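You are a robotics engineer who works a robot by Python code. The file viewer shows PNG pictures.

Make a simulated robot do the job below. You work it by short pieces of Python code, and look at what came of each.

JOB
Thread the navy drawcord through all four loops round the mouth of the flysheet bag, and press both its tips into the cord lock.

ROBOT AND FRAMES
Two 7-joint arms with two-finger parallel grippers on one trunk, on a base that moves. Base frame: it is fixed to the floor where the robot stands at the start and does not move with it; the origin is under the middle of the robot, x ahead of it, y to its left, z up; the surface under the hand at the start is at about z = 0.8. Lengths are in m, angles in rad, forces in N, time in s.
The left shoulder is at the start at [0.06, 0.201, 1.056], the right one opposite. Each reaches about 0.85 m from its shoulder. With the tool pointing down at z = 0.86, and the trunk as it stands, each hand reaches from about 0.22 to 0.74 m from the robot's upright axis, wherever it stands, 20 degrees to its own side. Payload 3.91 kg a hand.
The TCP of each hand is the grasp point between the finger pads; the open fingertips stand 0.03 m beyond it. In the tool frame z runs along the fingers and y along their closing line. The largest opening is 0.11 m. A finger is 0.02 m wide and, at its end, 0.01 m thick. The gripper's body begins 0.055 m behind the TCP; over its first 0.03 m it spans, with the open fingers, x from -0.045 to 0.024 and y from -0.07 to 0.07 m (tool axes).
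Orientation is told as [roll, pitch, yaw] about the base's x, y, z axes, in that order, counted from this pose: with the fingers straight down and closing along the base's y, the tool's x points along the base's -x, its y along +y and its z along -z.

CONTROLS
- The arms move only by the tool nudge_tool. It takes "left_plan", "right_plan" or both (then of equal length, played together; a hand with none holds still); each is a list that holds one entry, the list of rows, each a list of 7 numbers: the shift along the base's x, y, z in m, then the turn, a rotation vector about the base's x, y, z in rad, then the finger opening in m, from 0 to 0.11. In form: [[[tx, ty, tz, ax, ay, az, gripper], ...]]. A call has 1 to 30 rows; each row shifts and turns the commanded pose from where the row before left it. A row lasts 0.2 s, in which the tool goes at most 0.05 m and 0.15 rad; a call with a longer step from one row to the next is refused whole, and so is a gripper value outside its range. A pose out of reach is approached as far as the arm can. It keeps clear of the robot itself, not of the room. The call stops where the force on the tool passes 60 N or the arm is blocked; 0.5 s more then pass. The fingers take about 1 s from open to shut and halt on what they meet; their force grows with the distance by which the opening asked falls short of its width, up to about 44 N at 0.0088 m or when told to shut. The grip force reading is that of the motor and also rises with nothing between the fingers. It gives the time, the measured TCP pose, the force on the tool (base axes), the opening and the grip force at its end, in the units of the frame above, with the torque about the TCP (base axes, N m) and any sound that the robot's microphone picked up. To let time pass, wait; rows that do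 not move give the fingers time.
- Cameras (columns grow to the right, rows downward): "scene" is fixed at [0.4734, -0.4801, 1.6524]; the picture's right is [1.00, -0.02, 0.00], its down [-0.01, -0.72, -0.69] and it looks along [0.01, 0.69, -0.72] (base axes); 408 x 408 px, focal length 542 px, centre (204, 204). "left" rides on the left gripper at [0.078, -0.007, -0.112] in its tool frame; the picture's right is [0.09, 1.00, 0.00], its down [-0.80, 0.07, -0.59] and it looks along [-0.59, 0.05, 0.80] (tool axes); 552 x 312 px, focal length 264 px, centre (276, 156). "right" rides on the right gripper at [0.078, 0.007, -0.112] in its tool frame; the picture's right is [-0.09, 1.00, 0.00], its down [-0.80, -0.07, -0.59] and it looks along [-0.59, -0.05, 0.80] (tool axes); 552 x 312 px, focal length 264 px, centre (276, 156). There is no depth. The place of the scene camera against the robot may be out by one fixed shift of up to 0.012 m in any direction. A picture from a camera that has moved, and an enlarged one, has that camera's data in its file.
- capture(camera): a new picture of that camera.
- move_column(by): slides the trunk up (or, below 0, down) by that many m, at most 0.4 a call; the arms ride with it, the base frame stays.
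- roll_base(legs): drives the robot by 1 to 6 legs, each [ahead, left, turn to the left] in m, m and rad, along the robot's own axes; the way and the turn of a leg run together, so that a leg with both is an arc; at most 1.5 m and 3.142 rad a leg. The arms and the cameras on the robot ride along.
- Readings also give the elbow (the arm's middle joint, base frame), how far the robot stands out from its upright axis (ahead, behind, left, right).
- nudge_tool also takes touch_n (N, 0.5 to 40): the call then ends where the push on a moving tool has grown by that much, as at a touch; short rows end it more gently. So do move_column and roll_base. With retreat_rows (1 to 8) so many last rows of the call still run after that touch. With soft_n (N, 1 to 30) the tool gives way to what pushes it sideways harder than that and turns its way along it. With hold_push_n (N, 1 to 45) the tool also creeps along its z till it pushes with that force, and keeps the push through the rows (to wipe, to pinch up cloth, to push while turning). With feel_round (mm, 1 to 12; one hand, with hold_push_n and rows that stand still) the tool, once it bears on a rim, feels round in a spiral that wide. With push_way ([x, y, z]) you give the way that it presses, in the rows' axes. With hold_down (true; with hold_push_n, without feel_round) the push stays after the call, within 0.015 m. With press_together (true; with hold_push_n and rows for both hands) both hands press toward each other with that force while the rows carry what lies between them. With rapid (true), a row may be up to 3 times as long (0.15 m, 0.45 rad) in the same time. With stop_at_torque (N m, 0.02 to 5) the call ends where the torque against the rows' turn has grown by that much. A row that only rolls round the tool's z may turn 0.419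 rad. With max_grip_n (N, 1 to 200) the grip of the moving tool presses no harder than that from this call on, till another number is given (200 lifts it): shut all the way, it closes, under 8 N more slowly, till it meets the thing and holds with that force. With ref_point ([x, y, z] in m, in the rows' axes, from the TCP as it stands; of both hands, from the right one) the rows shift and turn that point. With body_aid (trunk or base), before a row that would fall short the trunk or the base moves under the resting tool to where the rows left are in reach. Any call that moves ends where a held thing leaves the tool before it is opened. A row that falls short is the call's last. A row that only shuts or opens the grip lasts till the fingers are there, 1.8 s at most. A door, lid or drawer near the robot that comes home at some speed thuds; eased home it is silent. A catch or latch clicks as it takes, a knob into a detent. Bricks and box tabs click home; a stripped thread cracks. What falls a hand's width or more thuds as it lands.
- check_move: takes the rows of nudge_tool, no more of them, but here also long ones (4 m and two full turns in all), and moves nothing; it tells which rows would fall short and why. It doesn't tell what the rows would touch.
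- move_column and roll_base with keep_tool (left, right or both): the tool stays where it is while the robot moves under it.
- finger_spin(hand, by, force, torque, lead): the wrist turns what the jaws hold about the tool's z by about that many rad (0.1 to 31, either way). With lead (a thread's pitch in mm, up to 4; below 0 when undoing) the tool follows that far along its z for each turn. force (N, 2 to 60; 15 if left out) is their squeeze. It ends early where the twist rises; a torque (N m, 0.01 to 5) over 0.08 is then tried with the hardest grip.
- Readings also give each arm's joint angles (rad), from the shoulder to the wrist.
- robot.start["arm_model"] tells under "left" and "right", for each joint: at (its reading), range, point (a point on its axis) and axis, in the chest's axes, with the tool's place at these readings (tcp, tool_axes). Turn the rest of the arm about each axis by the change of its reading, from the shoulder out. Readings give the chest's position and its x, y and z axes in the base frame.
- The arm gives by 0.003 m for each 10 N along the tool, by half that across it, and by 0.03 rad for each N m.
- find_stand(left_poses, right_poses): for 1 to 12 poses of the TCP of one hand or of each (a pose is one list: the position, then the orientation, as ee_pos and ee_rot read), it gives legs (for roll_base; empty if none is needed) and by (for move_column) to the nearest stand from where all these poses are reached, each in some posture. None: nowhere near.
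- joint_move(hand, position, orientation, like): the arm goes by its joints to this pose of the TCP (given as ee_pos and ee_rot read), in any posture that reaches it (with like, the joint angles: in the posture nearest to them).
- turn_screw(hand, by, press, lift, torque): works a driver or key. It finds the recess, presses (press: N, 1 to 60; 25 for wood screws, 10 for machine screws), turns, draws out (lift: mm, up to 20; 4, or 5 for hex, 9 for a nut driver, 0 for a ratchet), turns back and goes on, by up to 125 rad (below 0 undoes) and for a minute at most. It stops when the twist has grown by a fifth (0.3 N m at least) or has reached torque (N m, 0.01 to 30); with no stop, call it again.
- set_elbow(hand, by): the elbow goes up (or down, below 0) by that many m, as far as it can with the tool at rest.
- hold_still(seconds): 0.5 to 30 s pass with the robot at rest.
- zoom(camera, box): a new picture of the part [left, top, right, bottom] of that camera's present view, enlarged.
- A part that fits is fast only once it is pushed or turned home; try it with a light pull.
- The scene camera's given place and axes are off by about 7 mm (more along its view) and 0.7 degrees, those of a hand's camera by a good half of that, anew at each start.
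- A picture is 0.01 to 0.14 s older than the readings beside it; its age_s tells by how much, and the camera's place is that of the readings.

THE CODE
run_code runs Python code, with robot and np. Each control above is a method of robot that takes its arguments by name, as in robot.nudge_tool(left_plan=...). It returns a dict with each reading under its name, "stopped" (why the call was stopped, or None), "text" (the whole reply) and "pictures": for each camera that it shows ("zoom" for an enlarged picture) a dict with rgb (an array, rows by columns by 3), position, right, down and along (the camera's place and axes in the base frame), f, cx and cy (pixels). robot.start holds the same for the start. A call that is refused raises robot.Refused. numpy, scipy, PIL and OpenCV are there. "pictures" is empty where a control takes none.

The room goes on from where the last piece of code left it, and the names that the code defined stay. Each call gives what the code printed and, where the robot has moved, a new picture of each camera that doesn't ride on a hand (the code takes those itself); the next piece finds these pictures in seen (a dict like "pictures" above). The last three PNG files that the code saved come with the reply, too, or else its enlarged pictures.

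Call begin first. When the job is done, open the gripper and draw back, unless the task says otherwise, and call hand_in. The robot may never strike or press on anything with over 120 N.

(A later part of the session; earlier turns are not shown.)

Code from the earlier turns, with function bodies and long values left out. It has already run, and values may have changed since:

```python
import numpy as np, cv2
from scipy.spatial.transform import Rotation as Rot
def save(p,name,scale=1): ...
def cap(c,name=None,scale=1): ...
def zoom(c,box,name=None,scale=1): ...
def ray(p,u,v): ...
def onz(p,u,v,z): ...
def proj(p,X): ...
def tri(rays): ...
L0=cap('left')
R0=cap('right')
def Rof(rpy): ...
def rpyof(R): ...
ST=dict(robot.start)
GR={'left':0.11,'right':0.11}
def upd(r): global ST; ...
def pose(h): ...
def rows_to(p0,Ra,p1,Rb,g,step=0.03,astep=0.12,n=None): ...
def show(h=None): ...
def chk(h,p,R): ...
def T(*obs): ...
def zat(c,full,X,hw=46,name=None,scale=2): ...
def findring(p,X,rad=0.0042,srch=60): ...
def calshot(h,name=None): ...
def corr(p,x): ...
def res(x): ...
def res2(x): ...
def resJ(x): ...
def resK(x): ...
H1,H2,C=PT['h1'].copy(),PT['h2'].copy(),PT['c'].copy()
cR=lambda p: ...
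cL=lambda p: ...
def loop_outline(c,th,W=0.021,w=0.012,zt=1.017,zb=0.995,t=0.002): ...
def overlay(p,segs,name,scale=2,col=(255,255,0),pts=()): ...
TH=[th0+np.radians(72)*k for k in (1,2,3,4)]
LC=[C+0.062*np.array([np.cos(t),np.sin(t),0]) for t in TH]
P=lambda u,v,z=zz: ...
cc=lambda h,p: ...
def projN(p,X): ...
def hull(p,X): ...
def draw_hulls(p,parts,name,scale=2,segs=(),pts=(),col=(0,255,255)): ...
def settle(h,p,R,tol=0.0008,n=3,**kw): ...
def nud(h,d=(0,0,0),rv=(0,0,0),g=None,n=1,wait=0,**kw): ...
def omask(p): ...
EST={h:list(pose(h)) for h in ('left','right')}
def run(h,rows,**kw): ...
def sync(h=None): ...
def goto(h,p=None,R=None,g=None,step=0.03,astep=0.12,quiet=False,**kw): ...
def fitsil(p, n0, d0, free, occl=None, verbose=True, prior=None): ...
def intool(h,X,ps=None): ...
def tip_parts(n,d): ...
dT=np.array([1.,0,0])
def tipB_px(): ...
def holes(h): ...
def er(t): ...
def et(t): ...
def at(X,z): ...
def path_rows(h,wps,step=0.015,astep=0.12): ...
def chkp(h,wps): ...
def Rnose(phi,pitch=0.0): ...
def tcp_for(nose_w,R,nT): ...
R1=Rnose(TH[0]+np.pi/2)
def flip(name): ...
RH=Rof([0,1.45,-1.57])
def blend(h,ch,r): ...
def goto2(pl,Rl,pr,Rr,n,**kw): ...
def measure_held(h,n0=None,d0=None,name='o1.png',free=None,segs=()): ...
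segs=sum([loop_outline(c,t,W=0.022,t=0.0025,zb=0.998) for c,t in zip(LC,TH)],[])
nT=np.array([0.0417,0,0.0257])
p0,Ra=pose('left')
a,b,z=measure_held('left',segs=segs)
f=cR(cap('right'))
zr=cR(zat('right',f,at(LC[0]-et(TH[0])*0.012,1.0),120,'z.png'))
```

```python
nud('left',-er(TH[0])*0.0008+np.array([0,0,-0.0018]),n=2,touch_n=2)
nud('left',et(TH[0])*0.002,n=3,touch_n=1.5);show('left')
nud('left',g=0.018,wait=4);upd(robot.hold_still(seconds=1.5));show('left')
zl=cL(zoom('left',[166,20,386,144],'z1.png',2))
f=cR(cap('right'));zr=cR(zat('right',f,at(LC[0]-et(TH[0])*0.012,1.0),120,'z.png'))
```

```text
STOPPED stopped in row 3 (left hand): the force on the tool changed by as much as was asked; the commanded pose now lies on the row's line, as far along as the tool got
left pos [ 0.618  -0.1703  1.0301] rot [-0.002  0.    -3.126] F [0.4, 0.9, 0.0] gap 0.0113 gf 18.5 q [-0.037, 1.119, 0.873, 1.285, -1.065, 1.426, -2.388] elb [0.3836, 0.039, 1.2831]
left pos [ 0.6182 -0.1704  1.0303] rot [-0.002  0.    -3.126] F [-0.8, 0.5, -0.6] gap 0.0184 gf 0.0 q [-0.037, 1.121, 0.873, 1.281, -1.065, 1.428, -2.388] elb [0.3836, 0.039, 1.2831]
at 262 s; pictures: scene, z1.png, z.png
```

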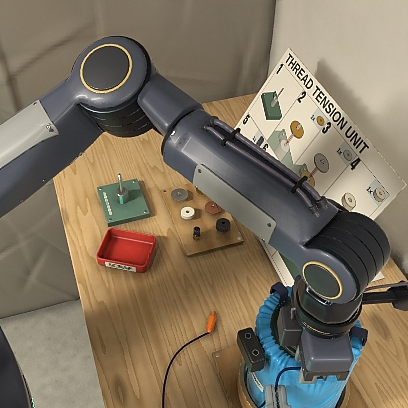

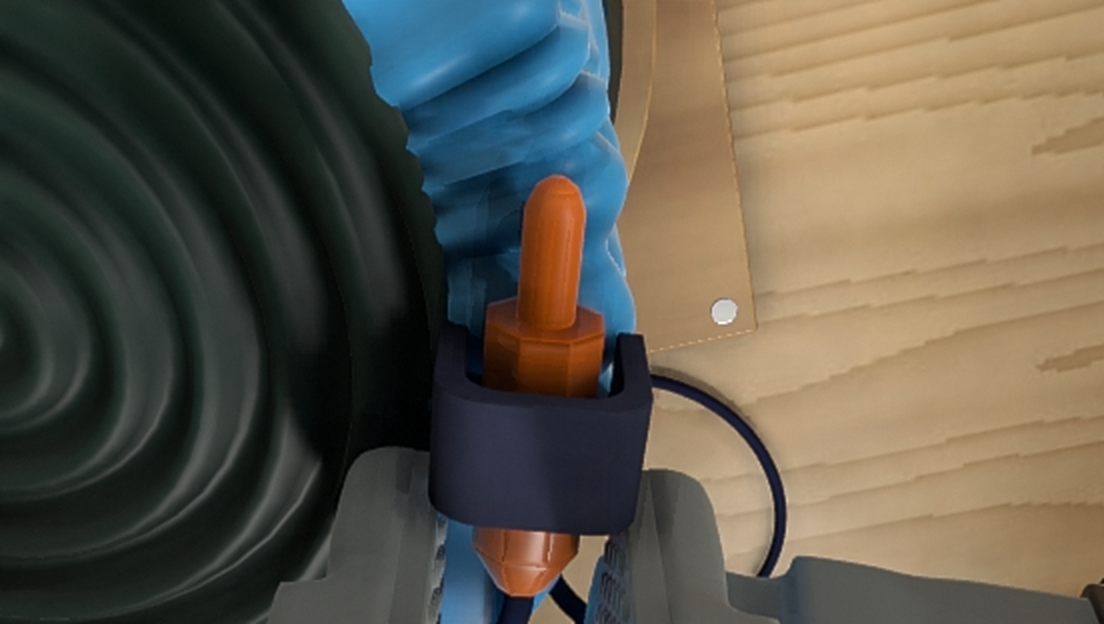

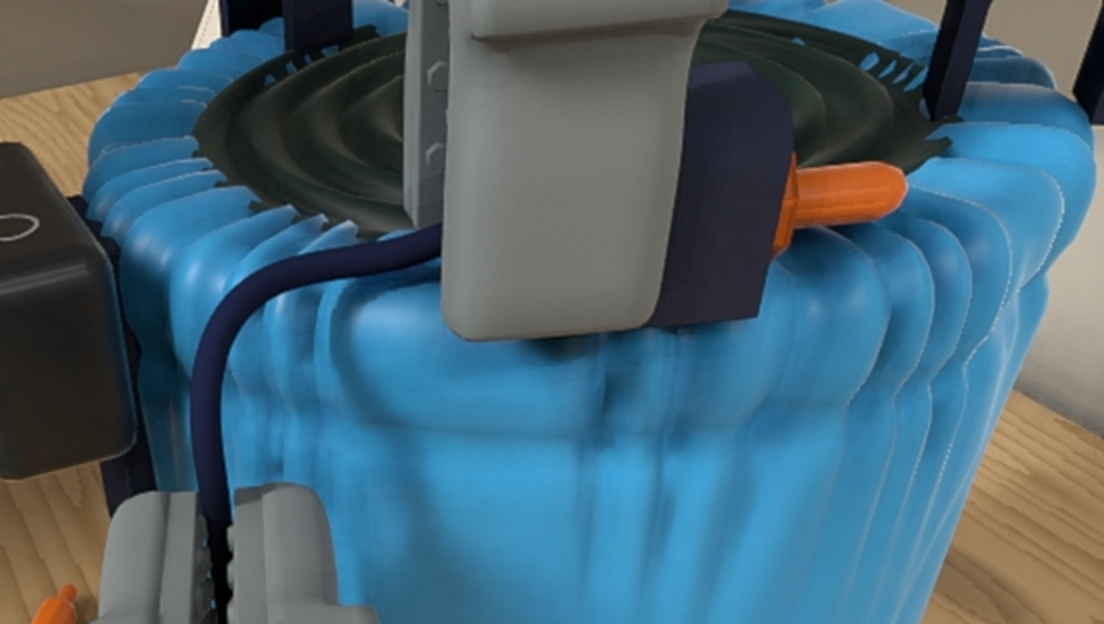

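```python
ZT=1.0300
def loopframe(k,X): d=np.array(X)-LC[k]; return np.array([d@er(TH[k]),d@et(TH[k]),X[2]])
def fromloop(k,r,t,z): return at(LC[k]+er(TH[k])*r+et(TH[k])*t,z)
lf=loopframe(0,EST['left'][0]);print(lf)
run('left',path_rows('left',[(fromloop(0,lf[0],lf[1]-0.0015,ZT+0.002),R1),(fromloop(0,lf[0],lf[1]-0.0015,ZT+0.026),R1)],step=0.006))
goto('left',fromloop(0,lf[0],lf[1]+0.034,ZT+0.026),R1,step=0.01)
zl=cL(zoom('left',[166,70,386,194],'z1.png',2))
goto('left',fromloop(0,lf[0],lf[1]+0.034,ZT),R1,step=0.003,touch_n=2)
zl=cL(zoom('left',[166,70,386,194],'z2.png',2))
f=cR(cap('right'));zr=cR(zat('right',f,at(LC[0],1.0),120,'z.png'))
```

```text
[ 0.001  -0.0151  1.0301]
left pos [ 0.6519 -0.1693  1.0555] rot [ 0.001 -0.001 -3.13 ] F [0.3, 0.7, -0.6] gap 0.0184 gf 0.0 q [-0.108, 1.152, 0.864, 1.073, -1.044, 1.511, -2.501] elb [0.3952, 0.0141, 1.2792]
STOPPED stopped in row 5 (left hand): the force on the tool changed by as much as was asked; the commanded pose now lies on the row's line, as far along as the tool got
left pos [ 0.6515 -0.1711  1.0469] rot [ 0.001 -0.001 -3.13 ] F [-0.5, 0.4, 0.2] gap 0.0184 gf 0.1 q [-0.105, 1.161, 0.855, 1.086, -1.047, 1.492, -2.496] elb [0.396, 0.0145, 1.2804]
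at 267 s; pictures: scene, z1.png, z2.png, z.png
```

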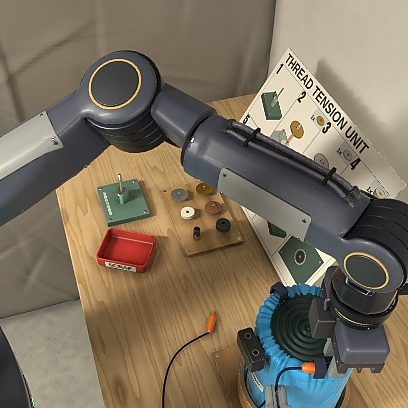

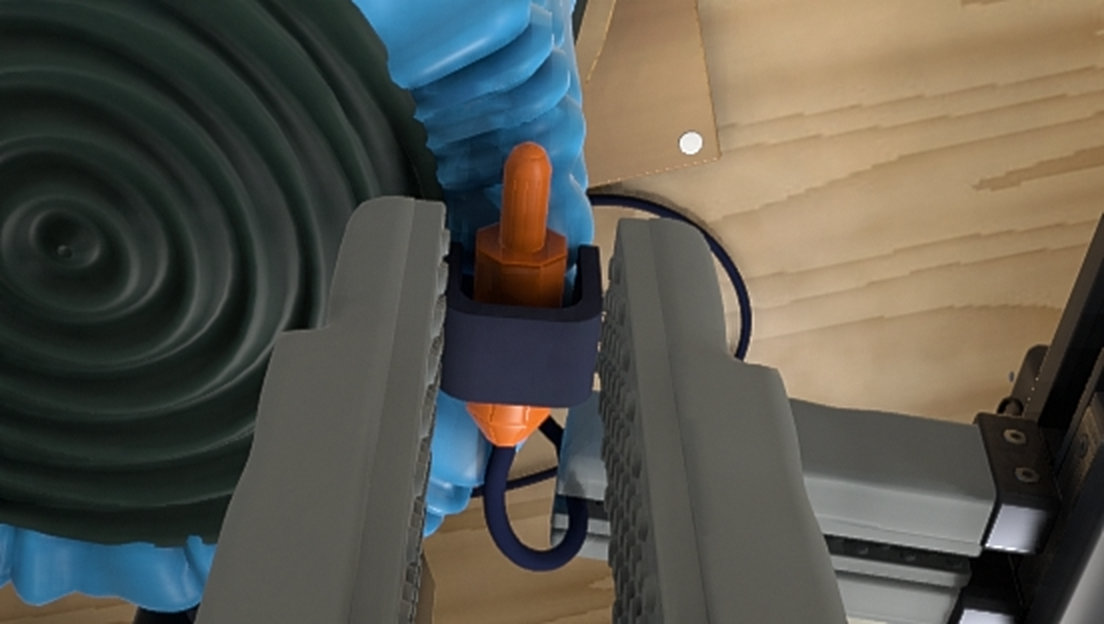

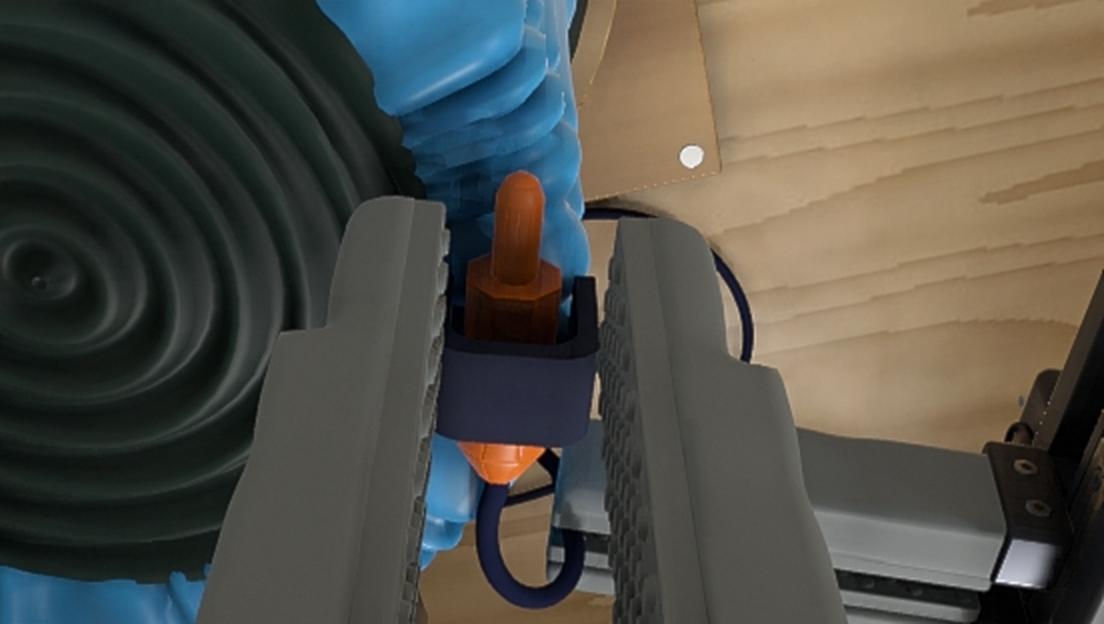

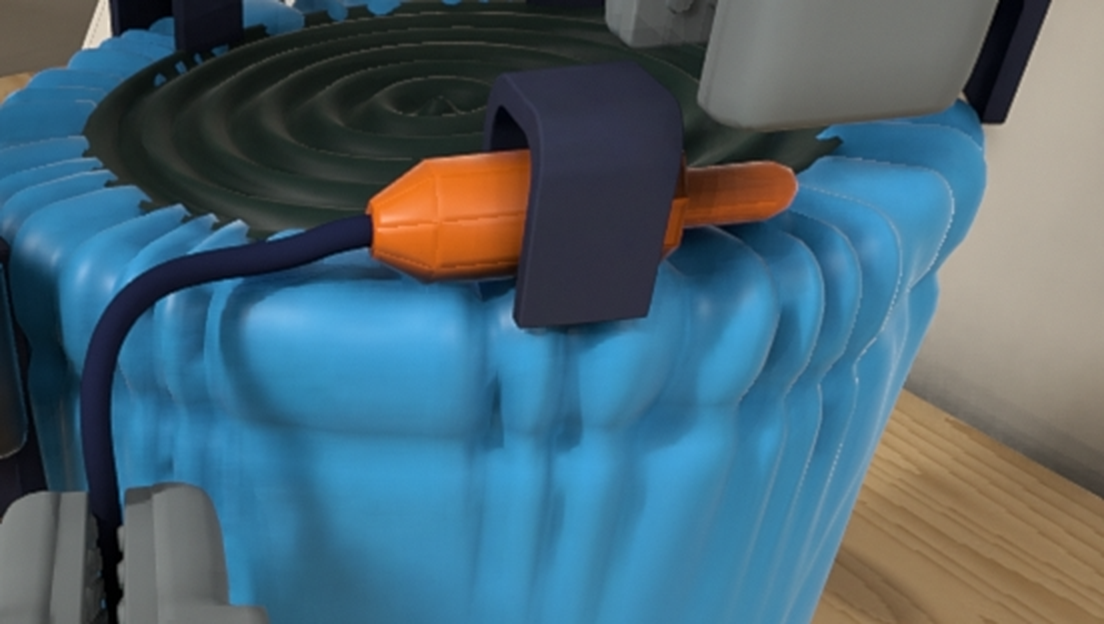

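```python
nz=onz(zl,520/2,171/2,1.004);print(nz,loopframe(0,nz),loopframe(0,EST['left'][0]))
nud('left',(0,0,0.002))
lf=loopframe(0,nz)
goto('left',fromloop(0,lf[0],lf[1]-0.002,ZT+0.019),R1,step=0.003)
goto('left',fromloop(0,lf[0],lf[1]-0.002,ZT),R1,step=0.003,touch_n=2)
zl=cL(zoom('left',[166,70,386,194],'z2.png',2))
f=cR(cap('right'));zr=cR(zat('right',f,at(LC[0],1.0),120,'z.png'))
```

```text
[ 0.6614 -0.1694  1.004 ] [0.0008 0.0284 1.004 ] [0.0023 0.0184 1.0469]
left pos [ 0.6582 -0.1676  1.0479] rot [ 0.001  0.001 -3.13 ] F [0.4, -0.1, 0.7] gap 0.0184 gf 0.0 q [-0.115, 1.173, 0.852, 1.042, -1.047, 1.506, -2.522] elb [0.4005, 0.0111, 1.2753]
left pos [ 0.6593 -0.1692  1.0298] rot [ 0.001 -0.001 -3.13 ] F [-0.2, 0.3, 0.2] gap 0.0184 gf 0.0 q [-0.105, 1.194, 0.834, 1.063, -1.058, 1.468, -2.512] elb [0.4013, 0.0117, 1.2666]
at 270 s; pictures: scene, z2.png, z.png
```

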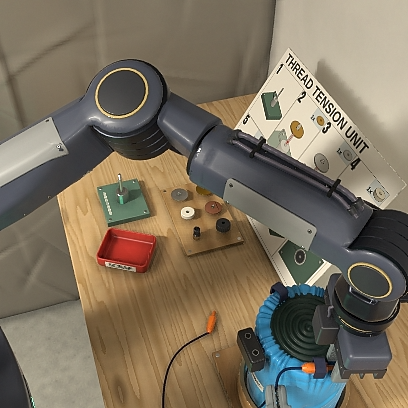

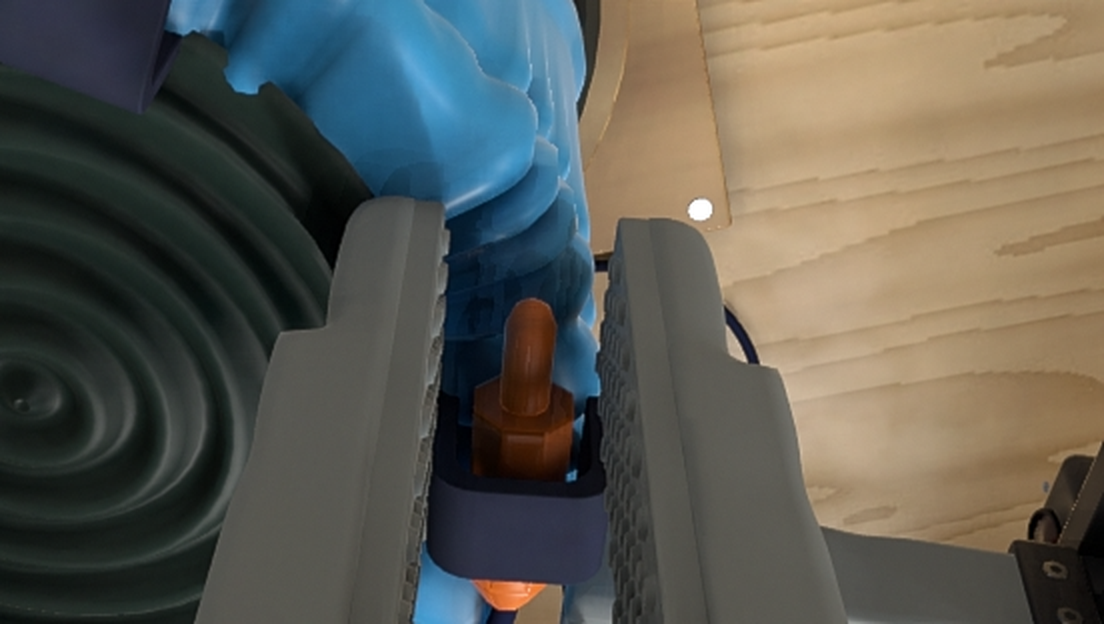

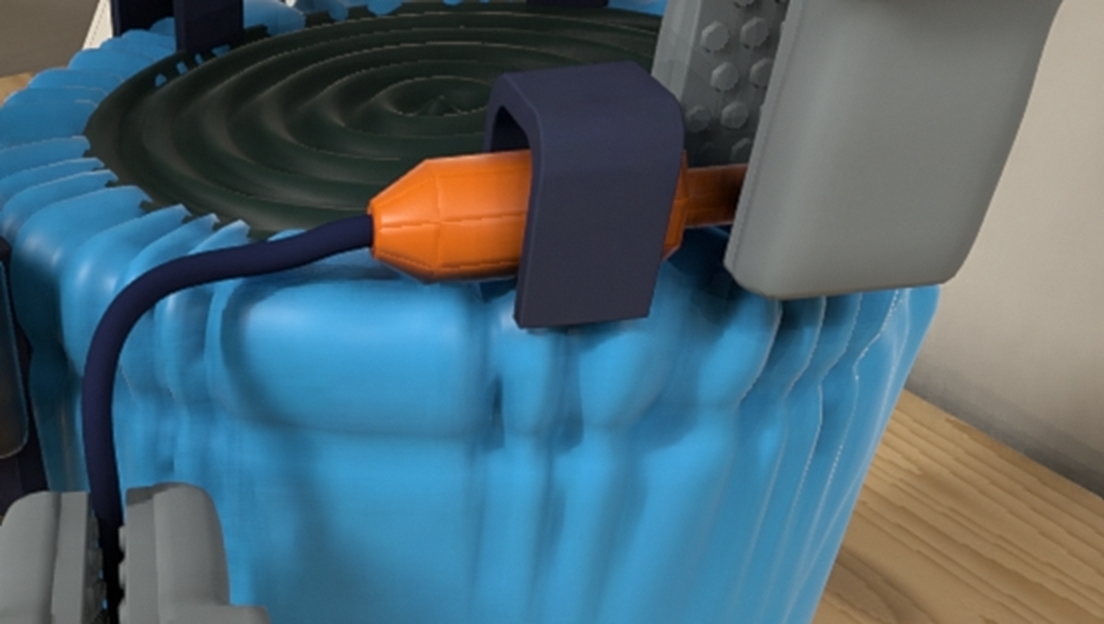

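```python
nud('left',g=0.0,wait=5,max_grip_n=15);show('left')
assert 0.004<ST['left_finger_gap']<0.013
nud('right',g=0.025,wait=3)
nud('left',(0,0,0.0015))
nud('left',et(TH[0])*0.032,n=10,touch_n=3);show('left')
zl=cL(zoom('left',[166,70,386,194],'z2.png',2))
f=cR(cap('right','r.png',2))
```

```text
left pos [ 0.6589 -0.1706  1.0295] rot [ 0.001  0.005 -3.13 ] F [1.2, -0.4, 0.9] gap 0.0048 gf 13.9 q [-0.105, 1.192, 0.834, 1.068, -1.059, 1.463, -2.506] elb [0.3996, 0.0138, 1.2691]
left pos [ 0.6913 -0.1694  1.0309] rot [ 0.001  0.003 -3.13 ] F [-0.1, 0.2, 0.2] gap 0.0048 gf 14.1 q [-0.173, 1.267, 0.813, 0.852, -1.063, 1.518, -2.613] elb [0.4185, -0.0136, 1.2515]
at 277 s; pictures: scene, z2.png, r.png
```

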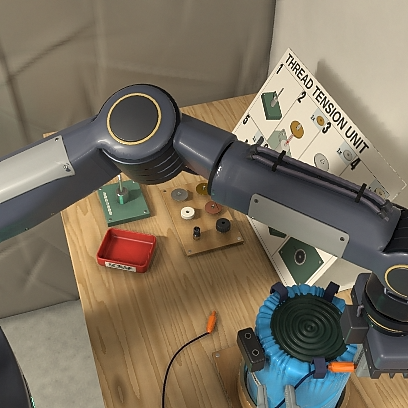

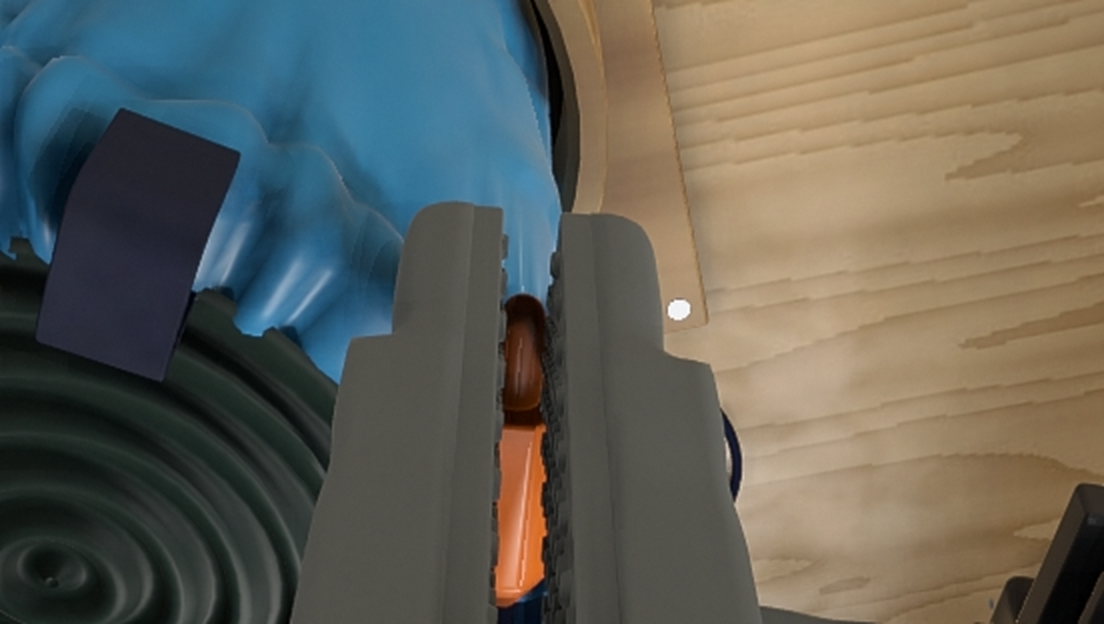

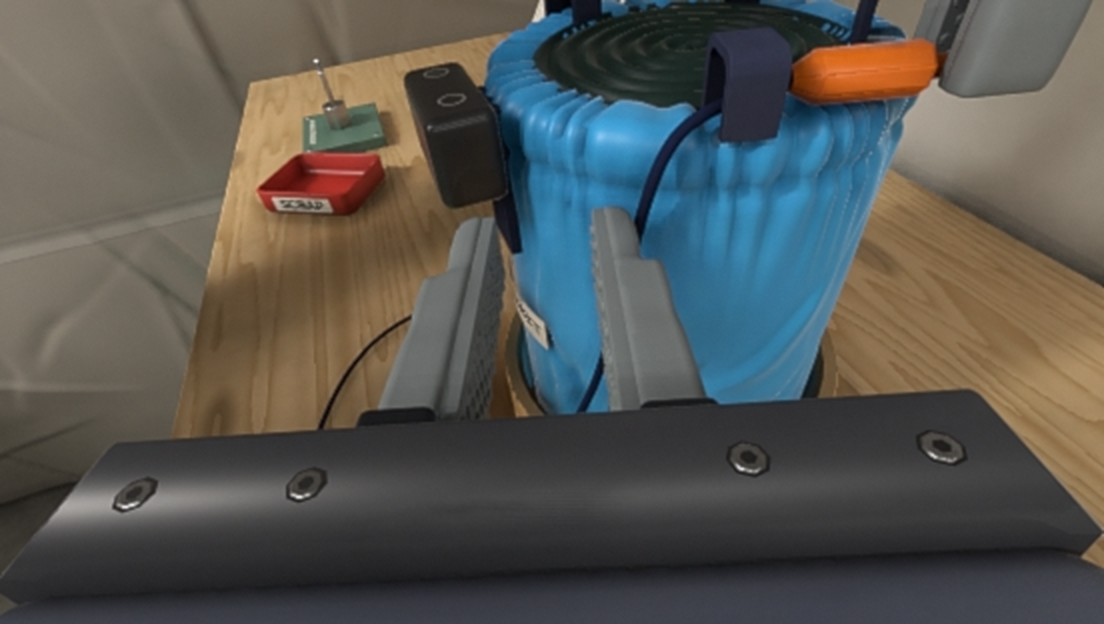

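```python
goto('right',[0.58,-0.26,0.975],RH,step=0.015,quiet=True)
goto('right',[0.625,-0.285,1.005],Rof([0,1.5,-1.57]),g=0.09)
nN=np.array([0.002,0,0.026])   # nose in tool frame when held by the nose
def bagpt(k,rho,tau,z): return at(C+er(TH[k])*rho+et(TH[k])*tau,z)
def pose_rear(k,rho,tau,psi,z,nt):
    phi=TH[k]+np.pi/2+psi;R=Rnose(phi);rear=bagpt(k,rho,tau,0)
    return at(rear+R[:,0]*(0.045-nt[0]),z),R
def swing_in(k):
    W=[pose_rear(k,0.062,0.020,0.0,ZT+0.010,nN),pose_rear(k,0.060,0.024,np.radians(8),ZT+0.024,nN),pose_rear(k,0.050,0.028,np.radians(45),ZT+0.024,nN),pose_rear(k,0.026,0.021,np.radians(85),ZT+0.024,nN),pose_rear(k,0.026,0.021,np.radians(85),ZT+0.004,nN),pose_rear(k,0.033,0.020,np.radians(85),ZT+0.0015,nN)]
    print(chkp('left',W))
    r=run('left',path_rows('left',W,step=0.005,astep=0.1),touch_n=4);show('left')
def look(k=None,X=None):
    f=cR(cap('right'));X=at(C,1.005) if X is None else X
    zr=cR(zat('right',f,X,130,'z.png'));zl=cL(zoom('left',[136,50,416,208],'z2.png',2));return zl,zr
swing_in(0);upd(robot.hold_still(seconds=1.5));zl,zr=look()
```

```text
right pos [ 0.6246 -0.2846  1.0052] rot [ 0.069  1.499 -1.5  ] F [-0.1, 1.3, 0.8] gap 0.0897 gf 0.0 q [0.311, 0.897, -0.134, 1.784, 1.381, 1.33, 0.353] elb [0.5156, -0.5441, 1.311]
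every row is in reach
left pos [ 0.6565 -0.0958  1.0308] rot [ 0.001  0.006 -1.646] F [-0.5, 0.8, 0.6] gap 0.0048 gf 13.6 q [-0.035, 1.075, 0.67, 1.108, -0.92, 1.386, -1.182] elb [0.3764, 0.0389, 1.2969]
at 288 s; pictures: scene, z.png, z2.png
```

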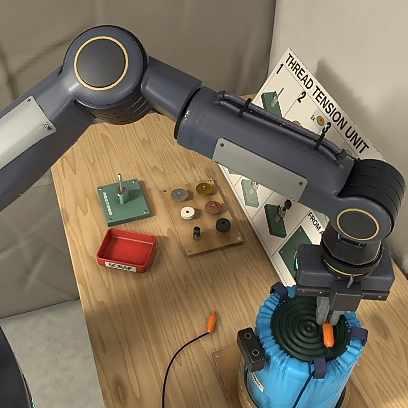

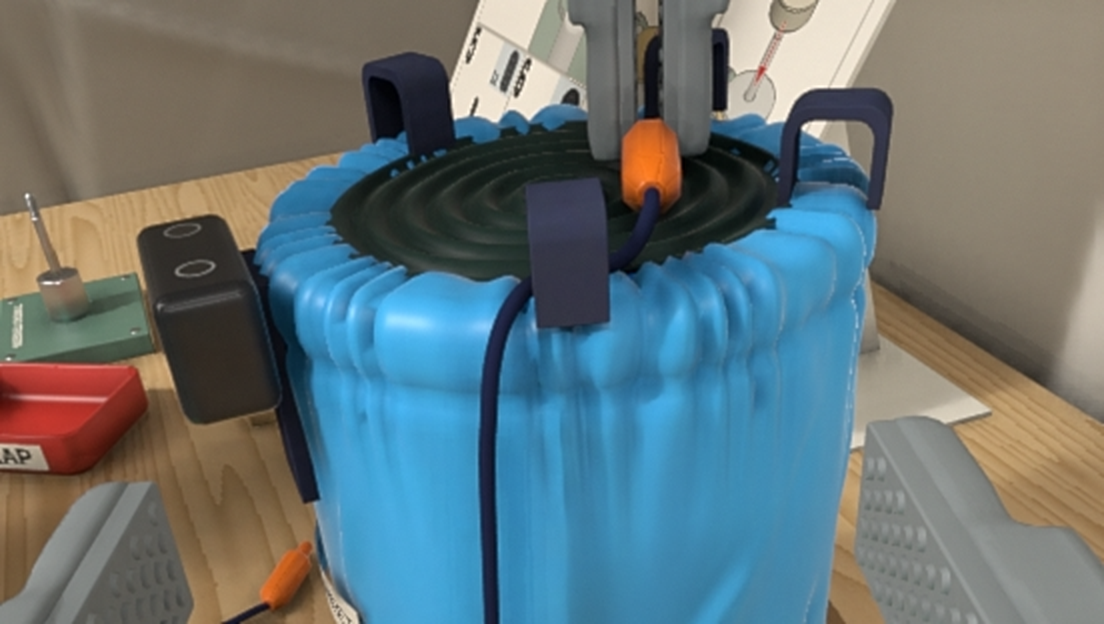

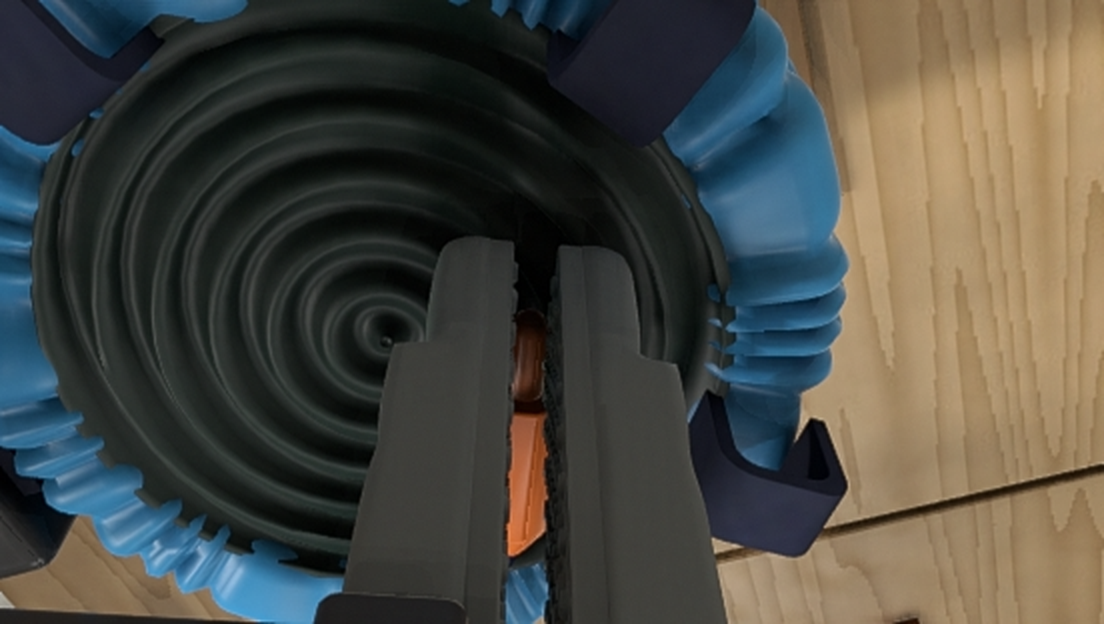

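```python
def setdown():
    goto('left',at(EST['left'][0],ZT+0.0002),touch_n=2,quiet=True)
    nud('left',g=0.020,wait=4);upd(robot.hold_still(seconds=1))
def tip_on_top(n0,d0,name='o1.png',box=[156,60,396,196]):
    z=cL(zoom('left',box))
    n,d=fitsil(z,at(n0,1.004),d0,[('t',(1,0,0)),('t',(0,1,0)),('r',(0,0,1))])
    draw_hulls(z,tip_parts(n,d),name);print('in tool',intool('left',n),d@pose('left')[1]);return n,d
setdown()
p0,Ra=pose('left');n,d=tip_on_top(p0+Ra@nN,at(Ra[:,0],0))
f=cR(cap('right'));zr=cR(zat('right',f,at(C,1.005),130,'z.png'))
```

```text
fit [ 0.21 -0.91 -0.36] cost 0.448
in tool [0.0011 0.0007 0.0259] [0.9999 0.0146 0.006 ]
at 291 s; pictures: scene, o1.png, z.png
```

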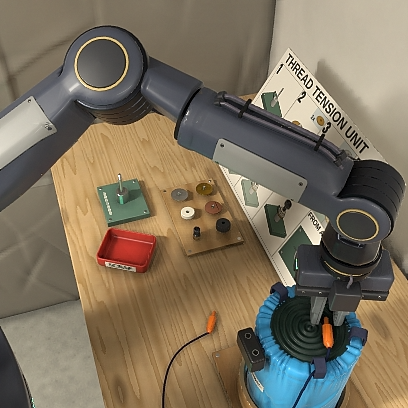

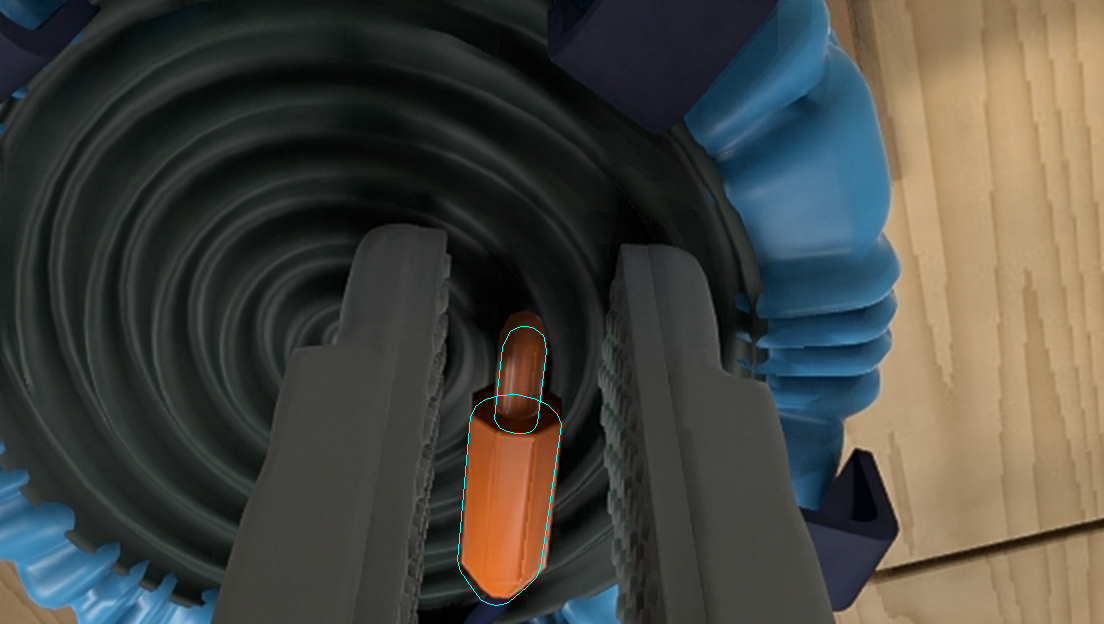

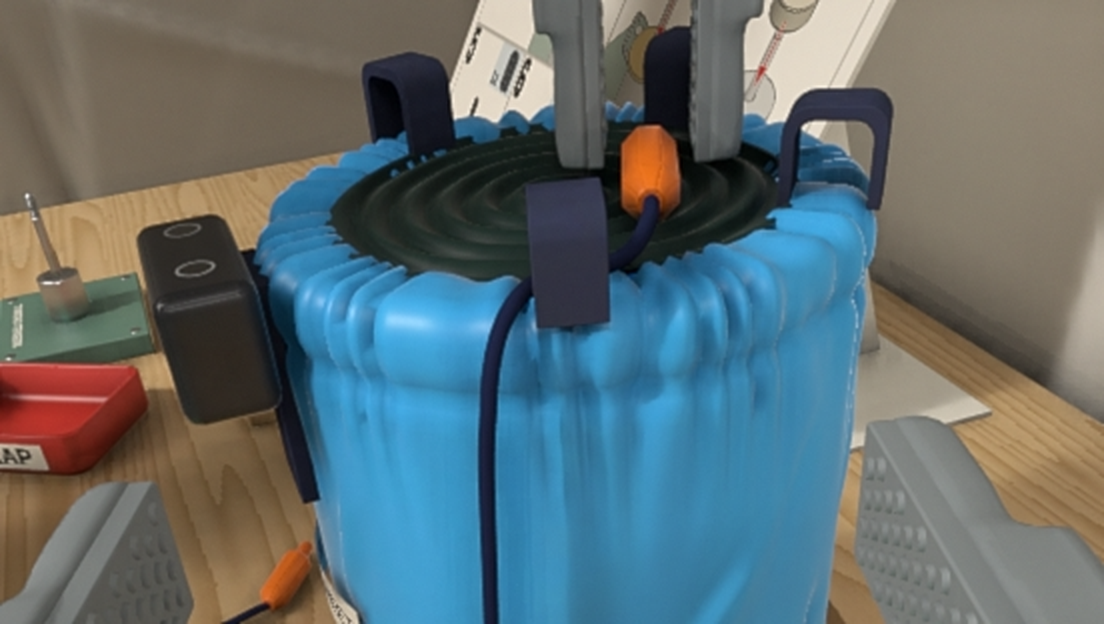

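```python
def omask(p):
    im=cv2.GaussianBlur(p['rgb'].astype(np.float32),(0,0),0.7);r,g,b=im[...,0],im[...,1],im[...,2]
    return (r>32)&(g<0.62*r)&(b<0.45*r)
def rear_approach(n,d):
    R=Rnose(np.arctan2(d[1],d[0]))
    goto('left',at(n-d*0.040,ZT+0.0005),R,step=0.004,touch_n=2,quiet=True)
    n,d=tip_on_top(n,d,box=[156,20,396,156]);return n,d
n,d=rear_approach(n,d);show('left')
```

```text
fit [0.26 0.   0.44] cost 0.115
in tool [ 0.041  -0.0003  0.0273] [ 0.9999 -0.0141 -0.003 ]
left pos [ 0.6532 -0.1366  1.0314] rot [-0.001 -0.003 -1.656] F [-0.2, -0.9, 0.4] gap 0.02 gf 0.1 q [-0.099, 1.096, 0.667, 1.114, -0.908, 1.382, -1.124] elb [0.3848, 0.02, 1.2963]
at 293 s; pictures: scene, o1.png
```

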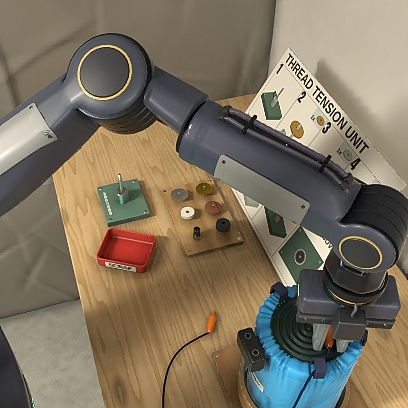

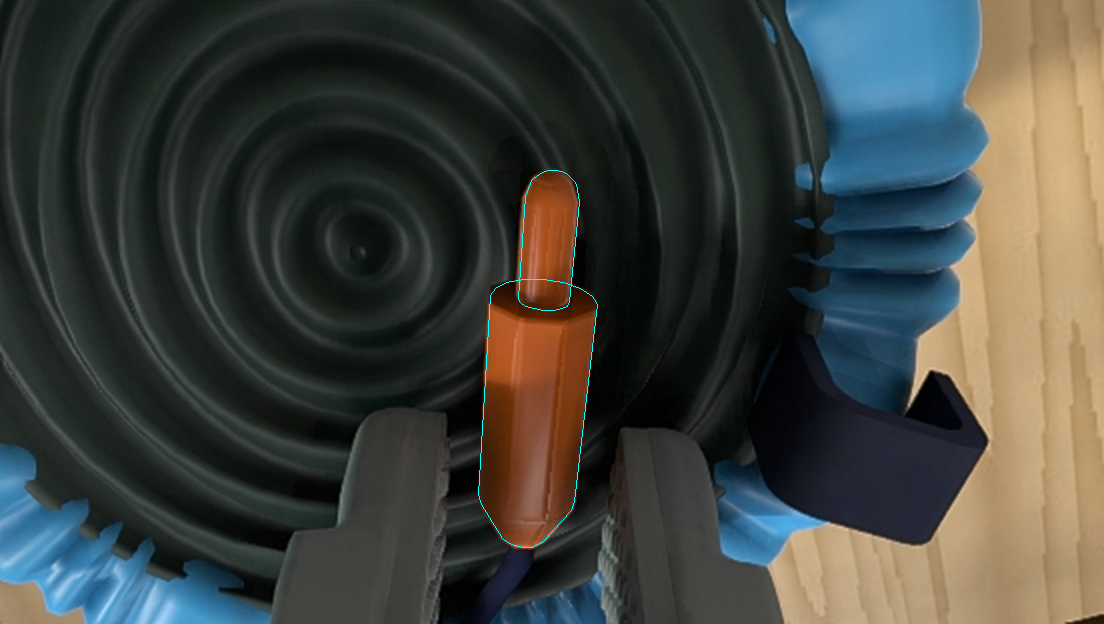

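```python
def grab_rear():
    global nT,dT
    nud('left',g=0.0,wait=5,max_grip_n=20)
    assert 0.0100<ST['left_finger_gap']<0.0135, ST['left_finger_gap']
    nud('left',(0,0,0.024),n=4)
    a,b,z=measure_held('left',np.array([0.041,0,0.026]),np.array([1.,0,0]),name='o0.png');print('held',a,b,ST['left_finger_gap']);nT=a;dT=b
def Rloop(k): return Rnose(TH[k]+np.pi/2)
def loopsegs(k,c=None): return loop_outline(LC[k] if c is None else c,TH[k],W=0.022,w=0.0135,t=0.0025,zb=0.998)
def pre_insert(k):
    R=Rloop(k);nt=np.array([nT[0],0,0])
    W=[(at(fromloop(k,0,-0.011,0)-R@nt,ZT+0.024),R),(at(fromloop(k,0,-0.011,0)-R@nt,ZT+0.002),R)]
    run('left',path_rows('left',W[:1],step=0.006,astep=0.08));run('left',path_rows('left',W[1:],step=0.004),touch_n=2.5);show('left')
    z=cL(zoom('left',[146,0,406,147]));p0,Ra=pose('left')
    draw_hulls(z,tip_parts(p0+Ra@nT,Ra@dT),'o1.png',segs=loopsegs(k))
    f=cR(cap('right'));zr=cR(zat('right',f,fromloop(k,0,-0.015,1.006),80))
    draw_hulls(zr,[],'o2.png',segs=loopsegs(k));return z,zr
nud('left',(0,0,-0.0007));grab_rear()
zl,zr=pre_insert(1)
```

```text
fit [ 0.85  0.02 -0.39] cost 0.149
held [ 0.0418 -0.0004  0.026 ] [ 0.9999 -0.0158  0.    ] 0.0111
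left pos [ 0.6754 -0.1747  1.0319] rot [ 0.004  0.004 -1.874] F [0.4, 0.2, 0.5] gap 0.0111 gf 18.6 q [-0.199, 1.196, 0.688, 0.951, -0.941, 1.442, -1.328] elb [0.4093, -0.0129, 1.2756]
at 301 s; pictures: scene, o0.png, o1.png, o2.png
```

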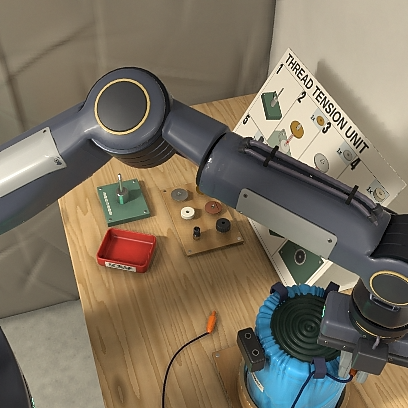

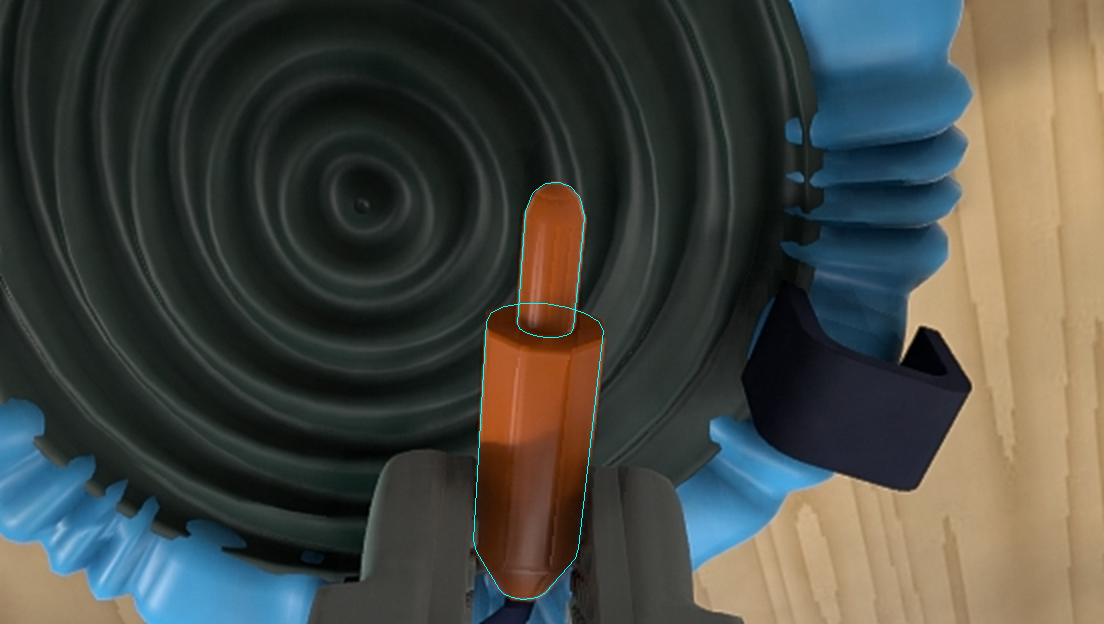

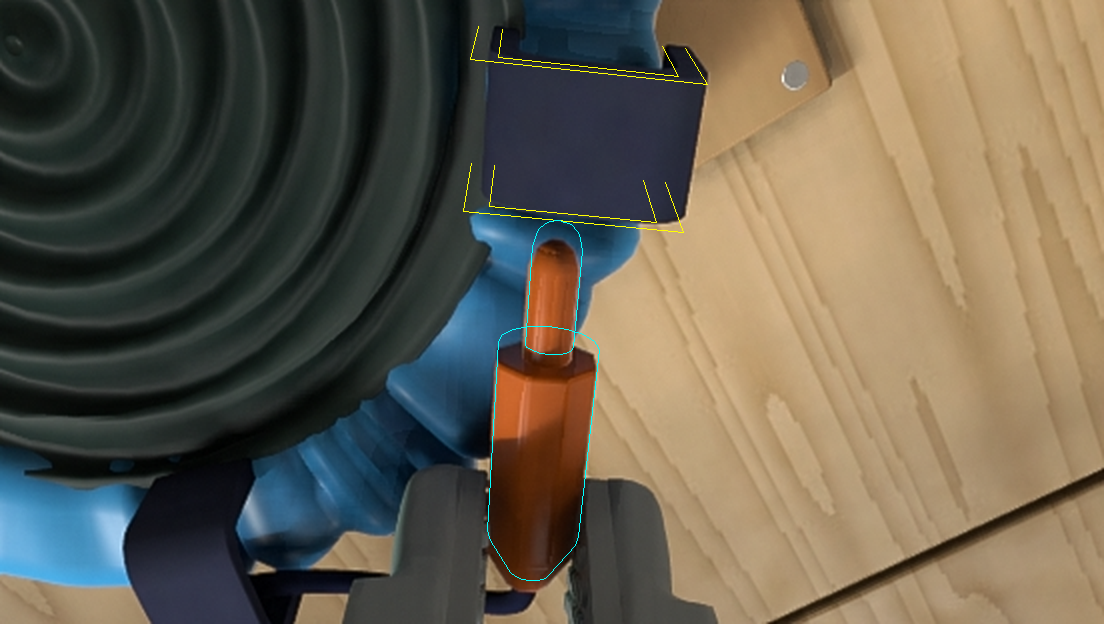

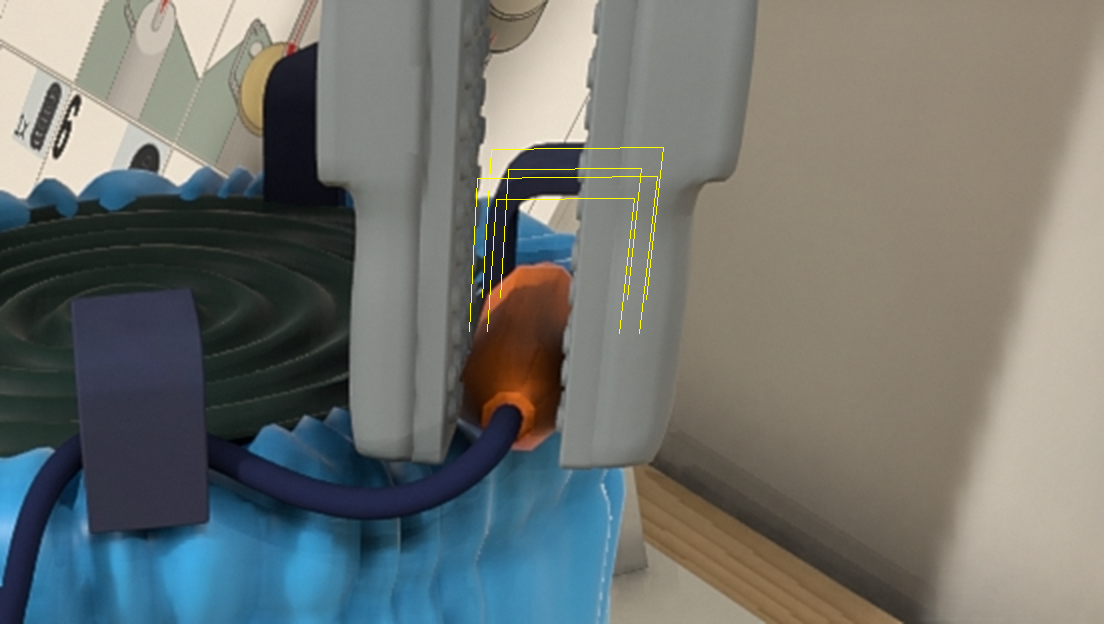

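```python
def camM(p):
    M=np.array([p['right'],p['down'],p['along']]).T;U,_,Wt=np.linalg.svd(M);return U@Wt
MOUNT={}
for h,p in (('left',L0),('right',R0)):
    p0=np.array(robot.start[h+'_ee_pos']);Ra=Rof(robot.start[h+'_ee_rot']);q=cc(h,p)
    MOUNT[h]=(Ra.T@(q['position']-p0),Ra.T@camM(q));print(h,Ra.T@(p['position']-p0),MOUNT[h][0])
def toolof(h,q):
    c,M=MOUNT[h];Ra=camM(q)@M.T;return q['position']-Ra@c,Ra
print(toolof('left',zl)[0],pose('left')[0],EST['left'][0])
r=robot.capture(camera='left');print([k for k in r])
LC=[C+0.063*er(t) for t in TH]
nud('left',er(TH[1])*0.0014)
nud('left',et(TH[1])*0.022,n=11,touch_n=2.5);show('left')
def look2(k):
    zl=cL(zoom('left',[166,20,386,144],'z1.png',2))
    f=cR(cap('right'));zr=cR(zat('right',f,fromloop(k,0,-0.01,1.006),90,'z.png'));return zl,zr
zl,zr=look2(1)
```

```text
left [ 0.0776 -0.0073 -0.1116] [ 0.0792 -0.0064 -0.1003]
right [ 0.0791  0.0084 -0.1108] [ 0.0706  0.0103 -0.1001]
[ 0.6755 -0.1765  1.0319] [ 0.6754 -0.1747  1.0319] [ 0.6757 -0.1756  1.032 ]
['stopped', 'text', 'taken', 'pictures']
left pos [ 0.6845 -0.1567  1.0317] rot [ 0.002  0.004 -1.876] F [-0.7, 0.1, -0.1] gap 0.0111 gf 19.0 q [-0.175, 1.197, 0.682, 0.918, -0.939, 1.452, -1.382] elb [0.4056, -0.0113, 1.2762]
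at 304 s; pictures: scene, z1.png, z.png
```

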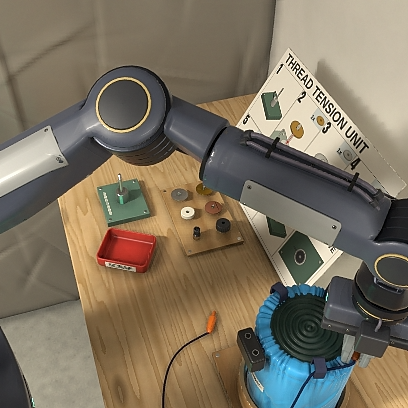

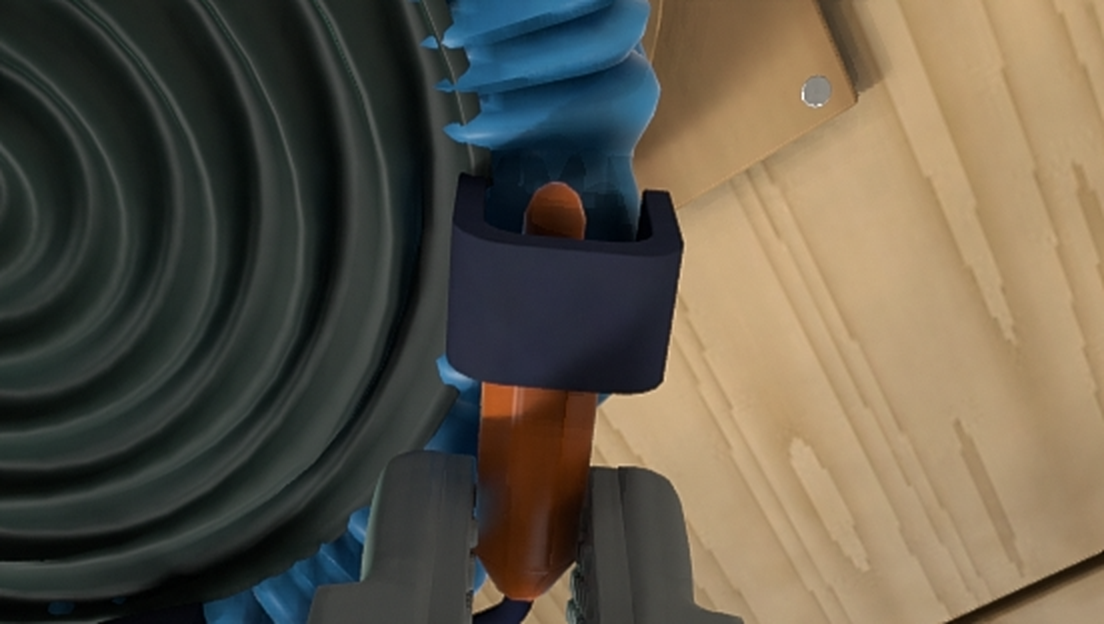

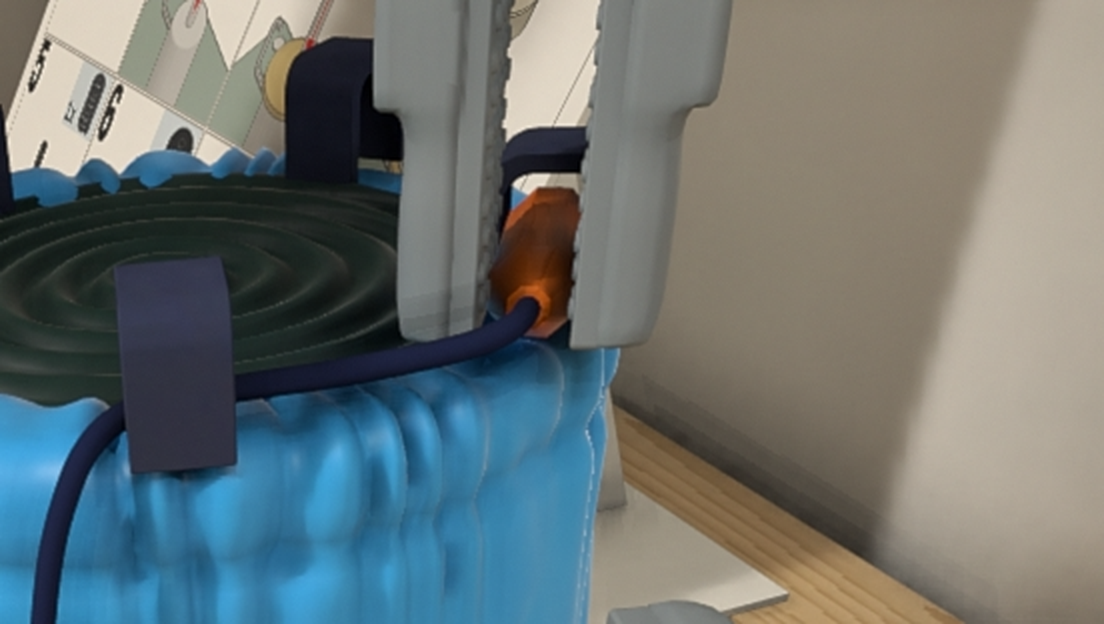

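```python
def finish_insert(k,dr=0.0):
    t=loopframe(k,EST['left'][0])[1]
    nud('left',et(TH[k])*(-0.020-t)+er(TH[k])*dr,n=6,touch_n=2.5)
    goto('left',at(EST['left'][0],ZT+0.0005),touch_n=2,quiet=True)
    r=nud('left',et(TH[k])*0.006,n=8,touch_n=1.5);print('loop frame',loopframe(k,EST['left'][0]));show('left')
    nud('left',g=0.018,wait=4);upd(robot.hold_still(seconds=1))
    return look2(k)
zl,zr=finish_insert(1,0.0005)
```

```text
STOPPED stopped in row 7 (left hand): the force on the tool changed by as much as was asked; the commanded pose now lies on the row's line, as far along as the tool got
loop frame [ 0.0009 -0.0165  1.0305]
left pos [ 0.6884 -0.1417  1.0305] rot [ 0.002  0.002 -1.876] F [0.2, -1.3, -0.9] gap 0.0111 gf 18.4 q [-0.159, 1.199, 0.677, 0.894, -0.937, 1.457, -1.417] elb [0.4098, -0.0055, 1.2717]
at 311 s; pictures: scene, z1.png, z.png
```

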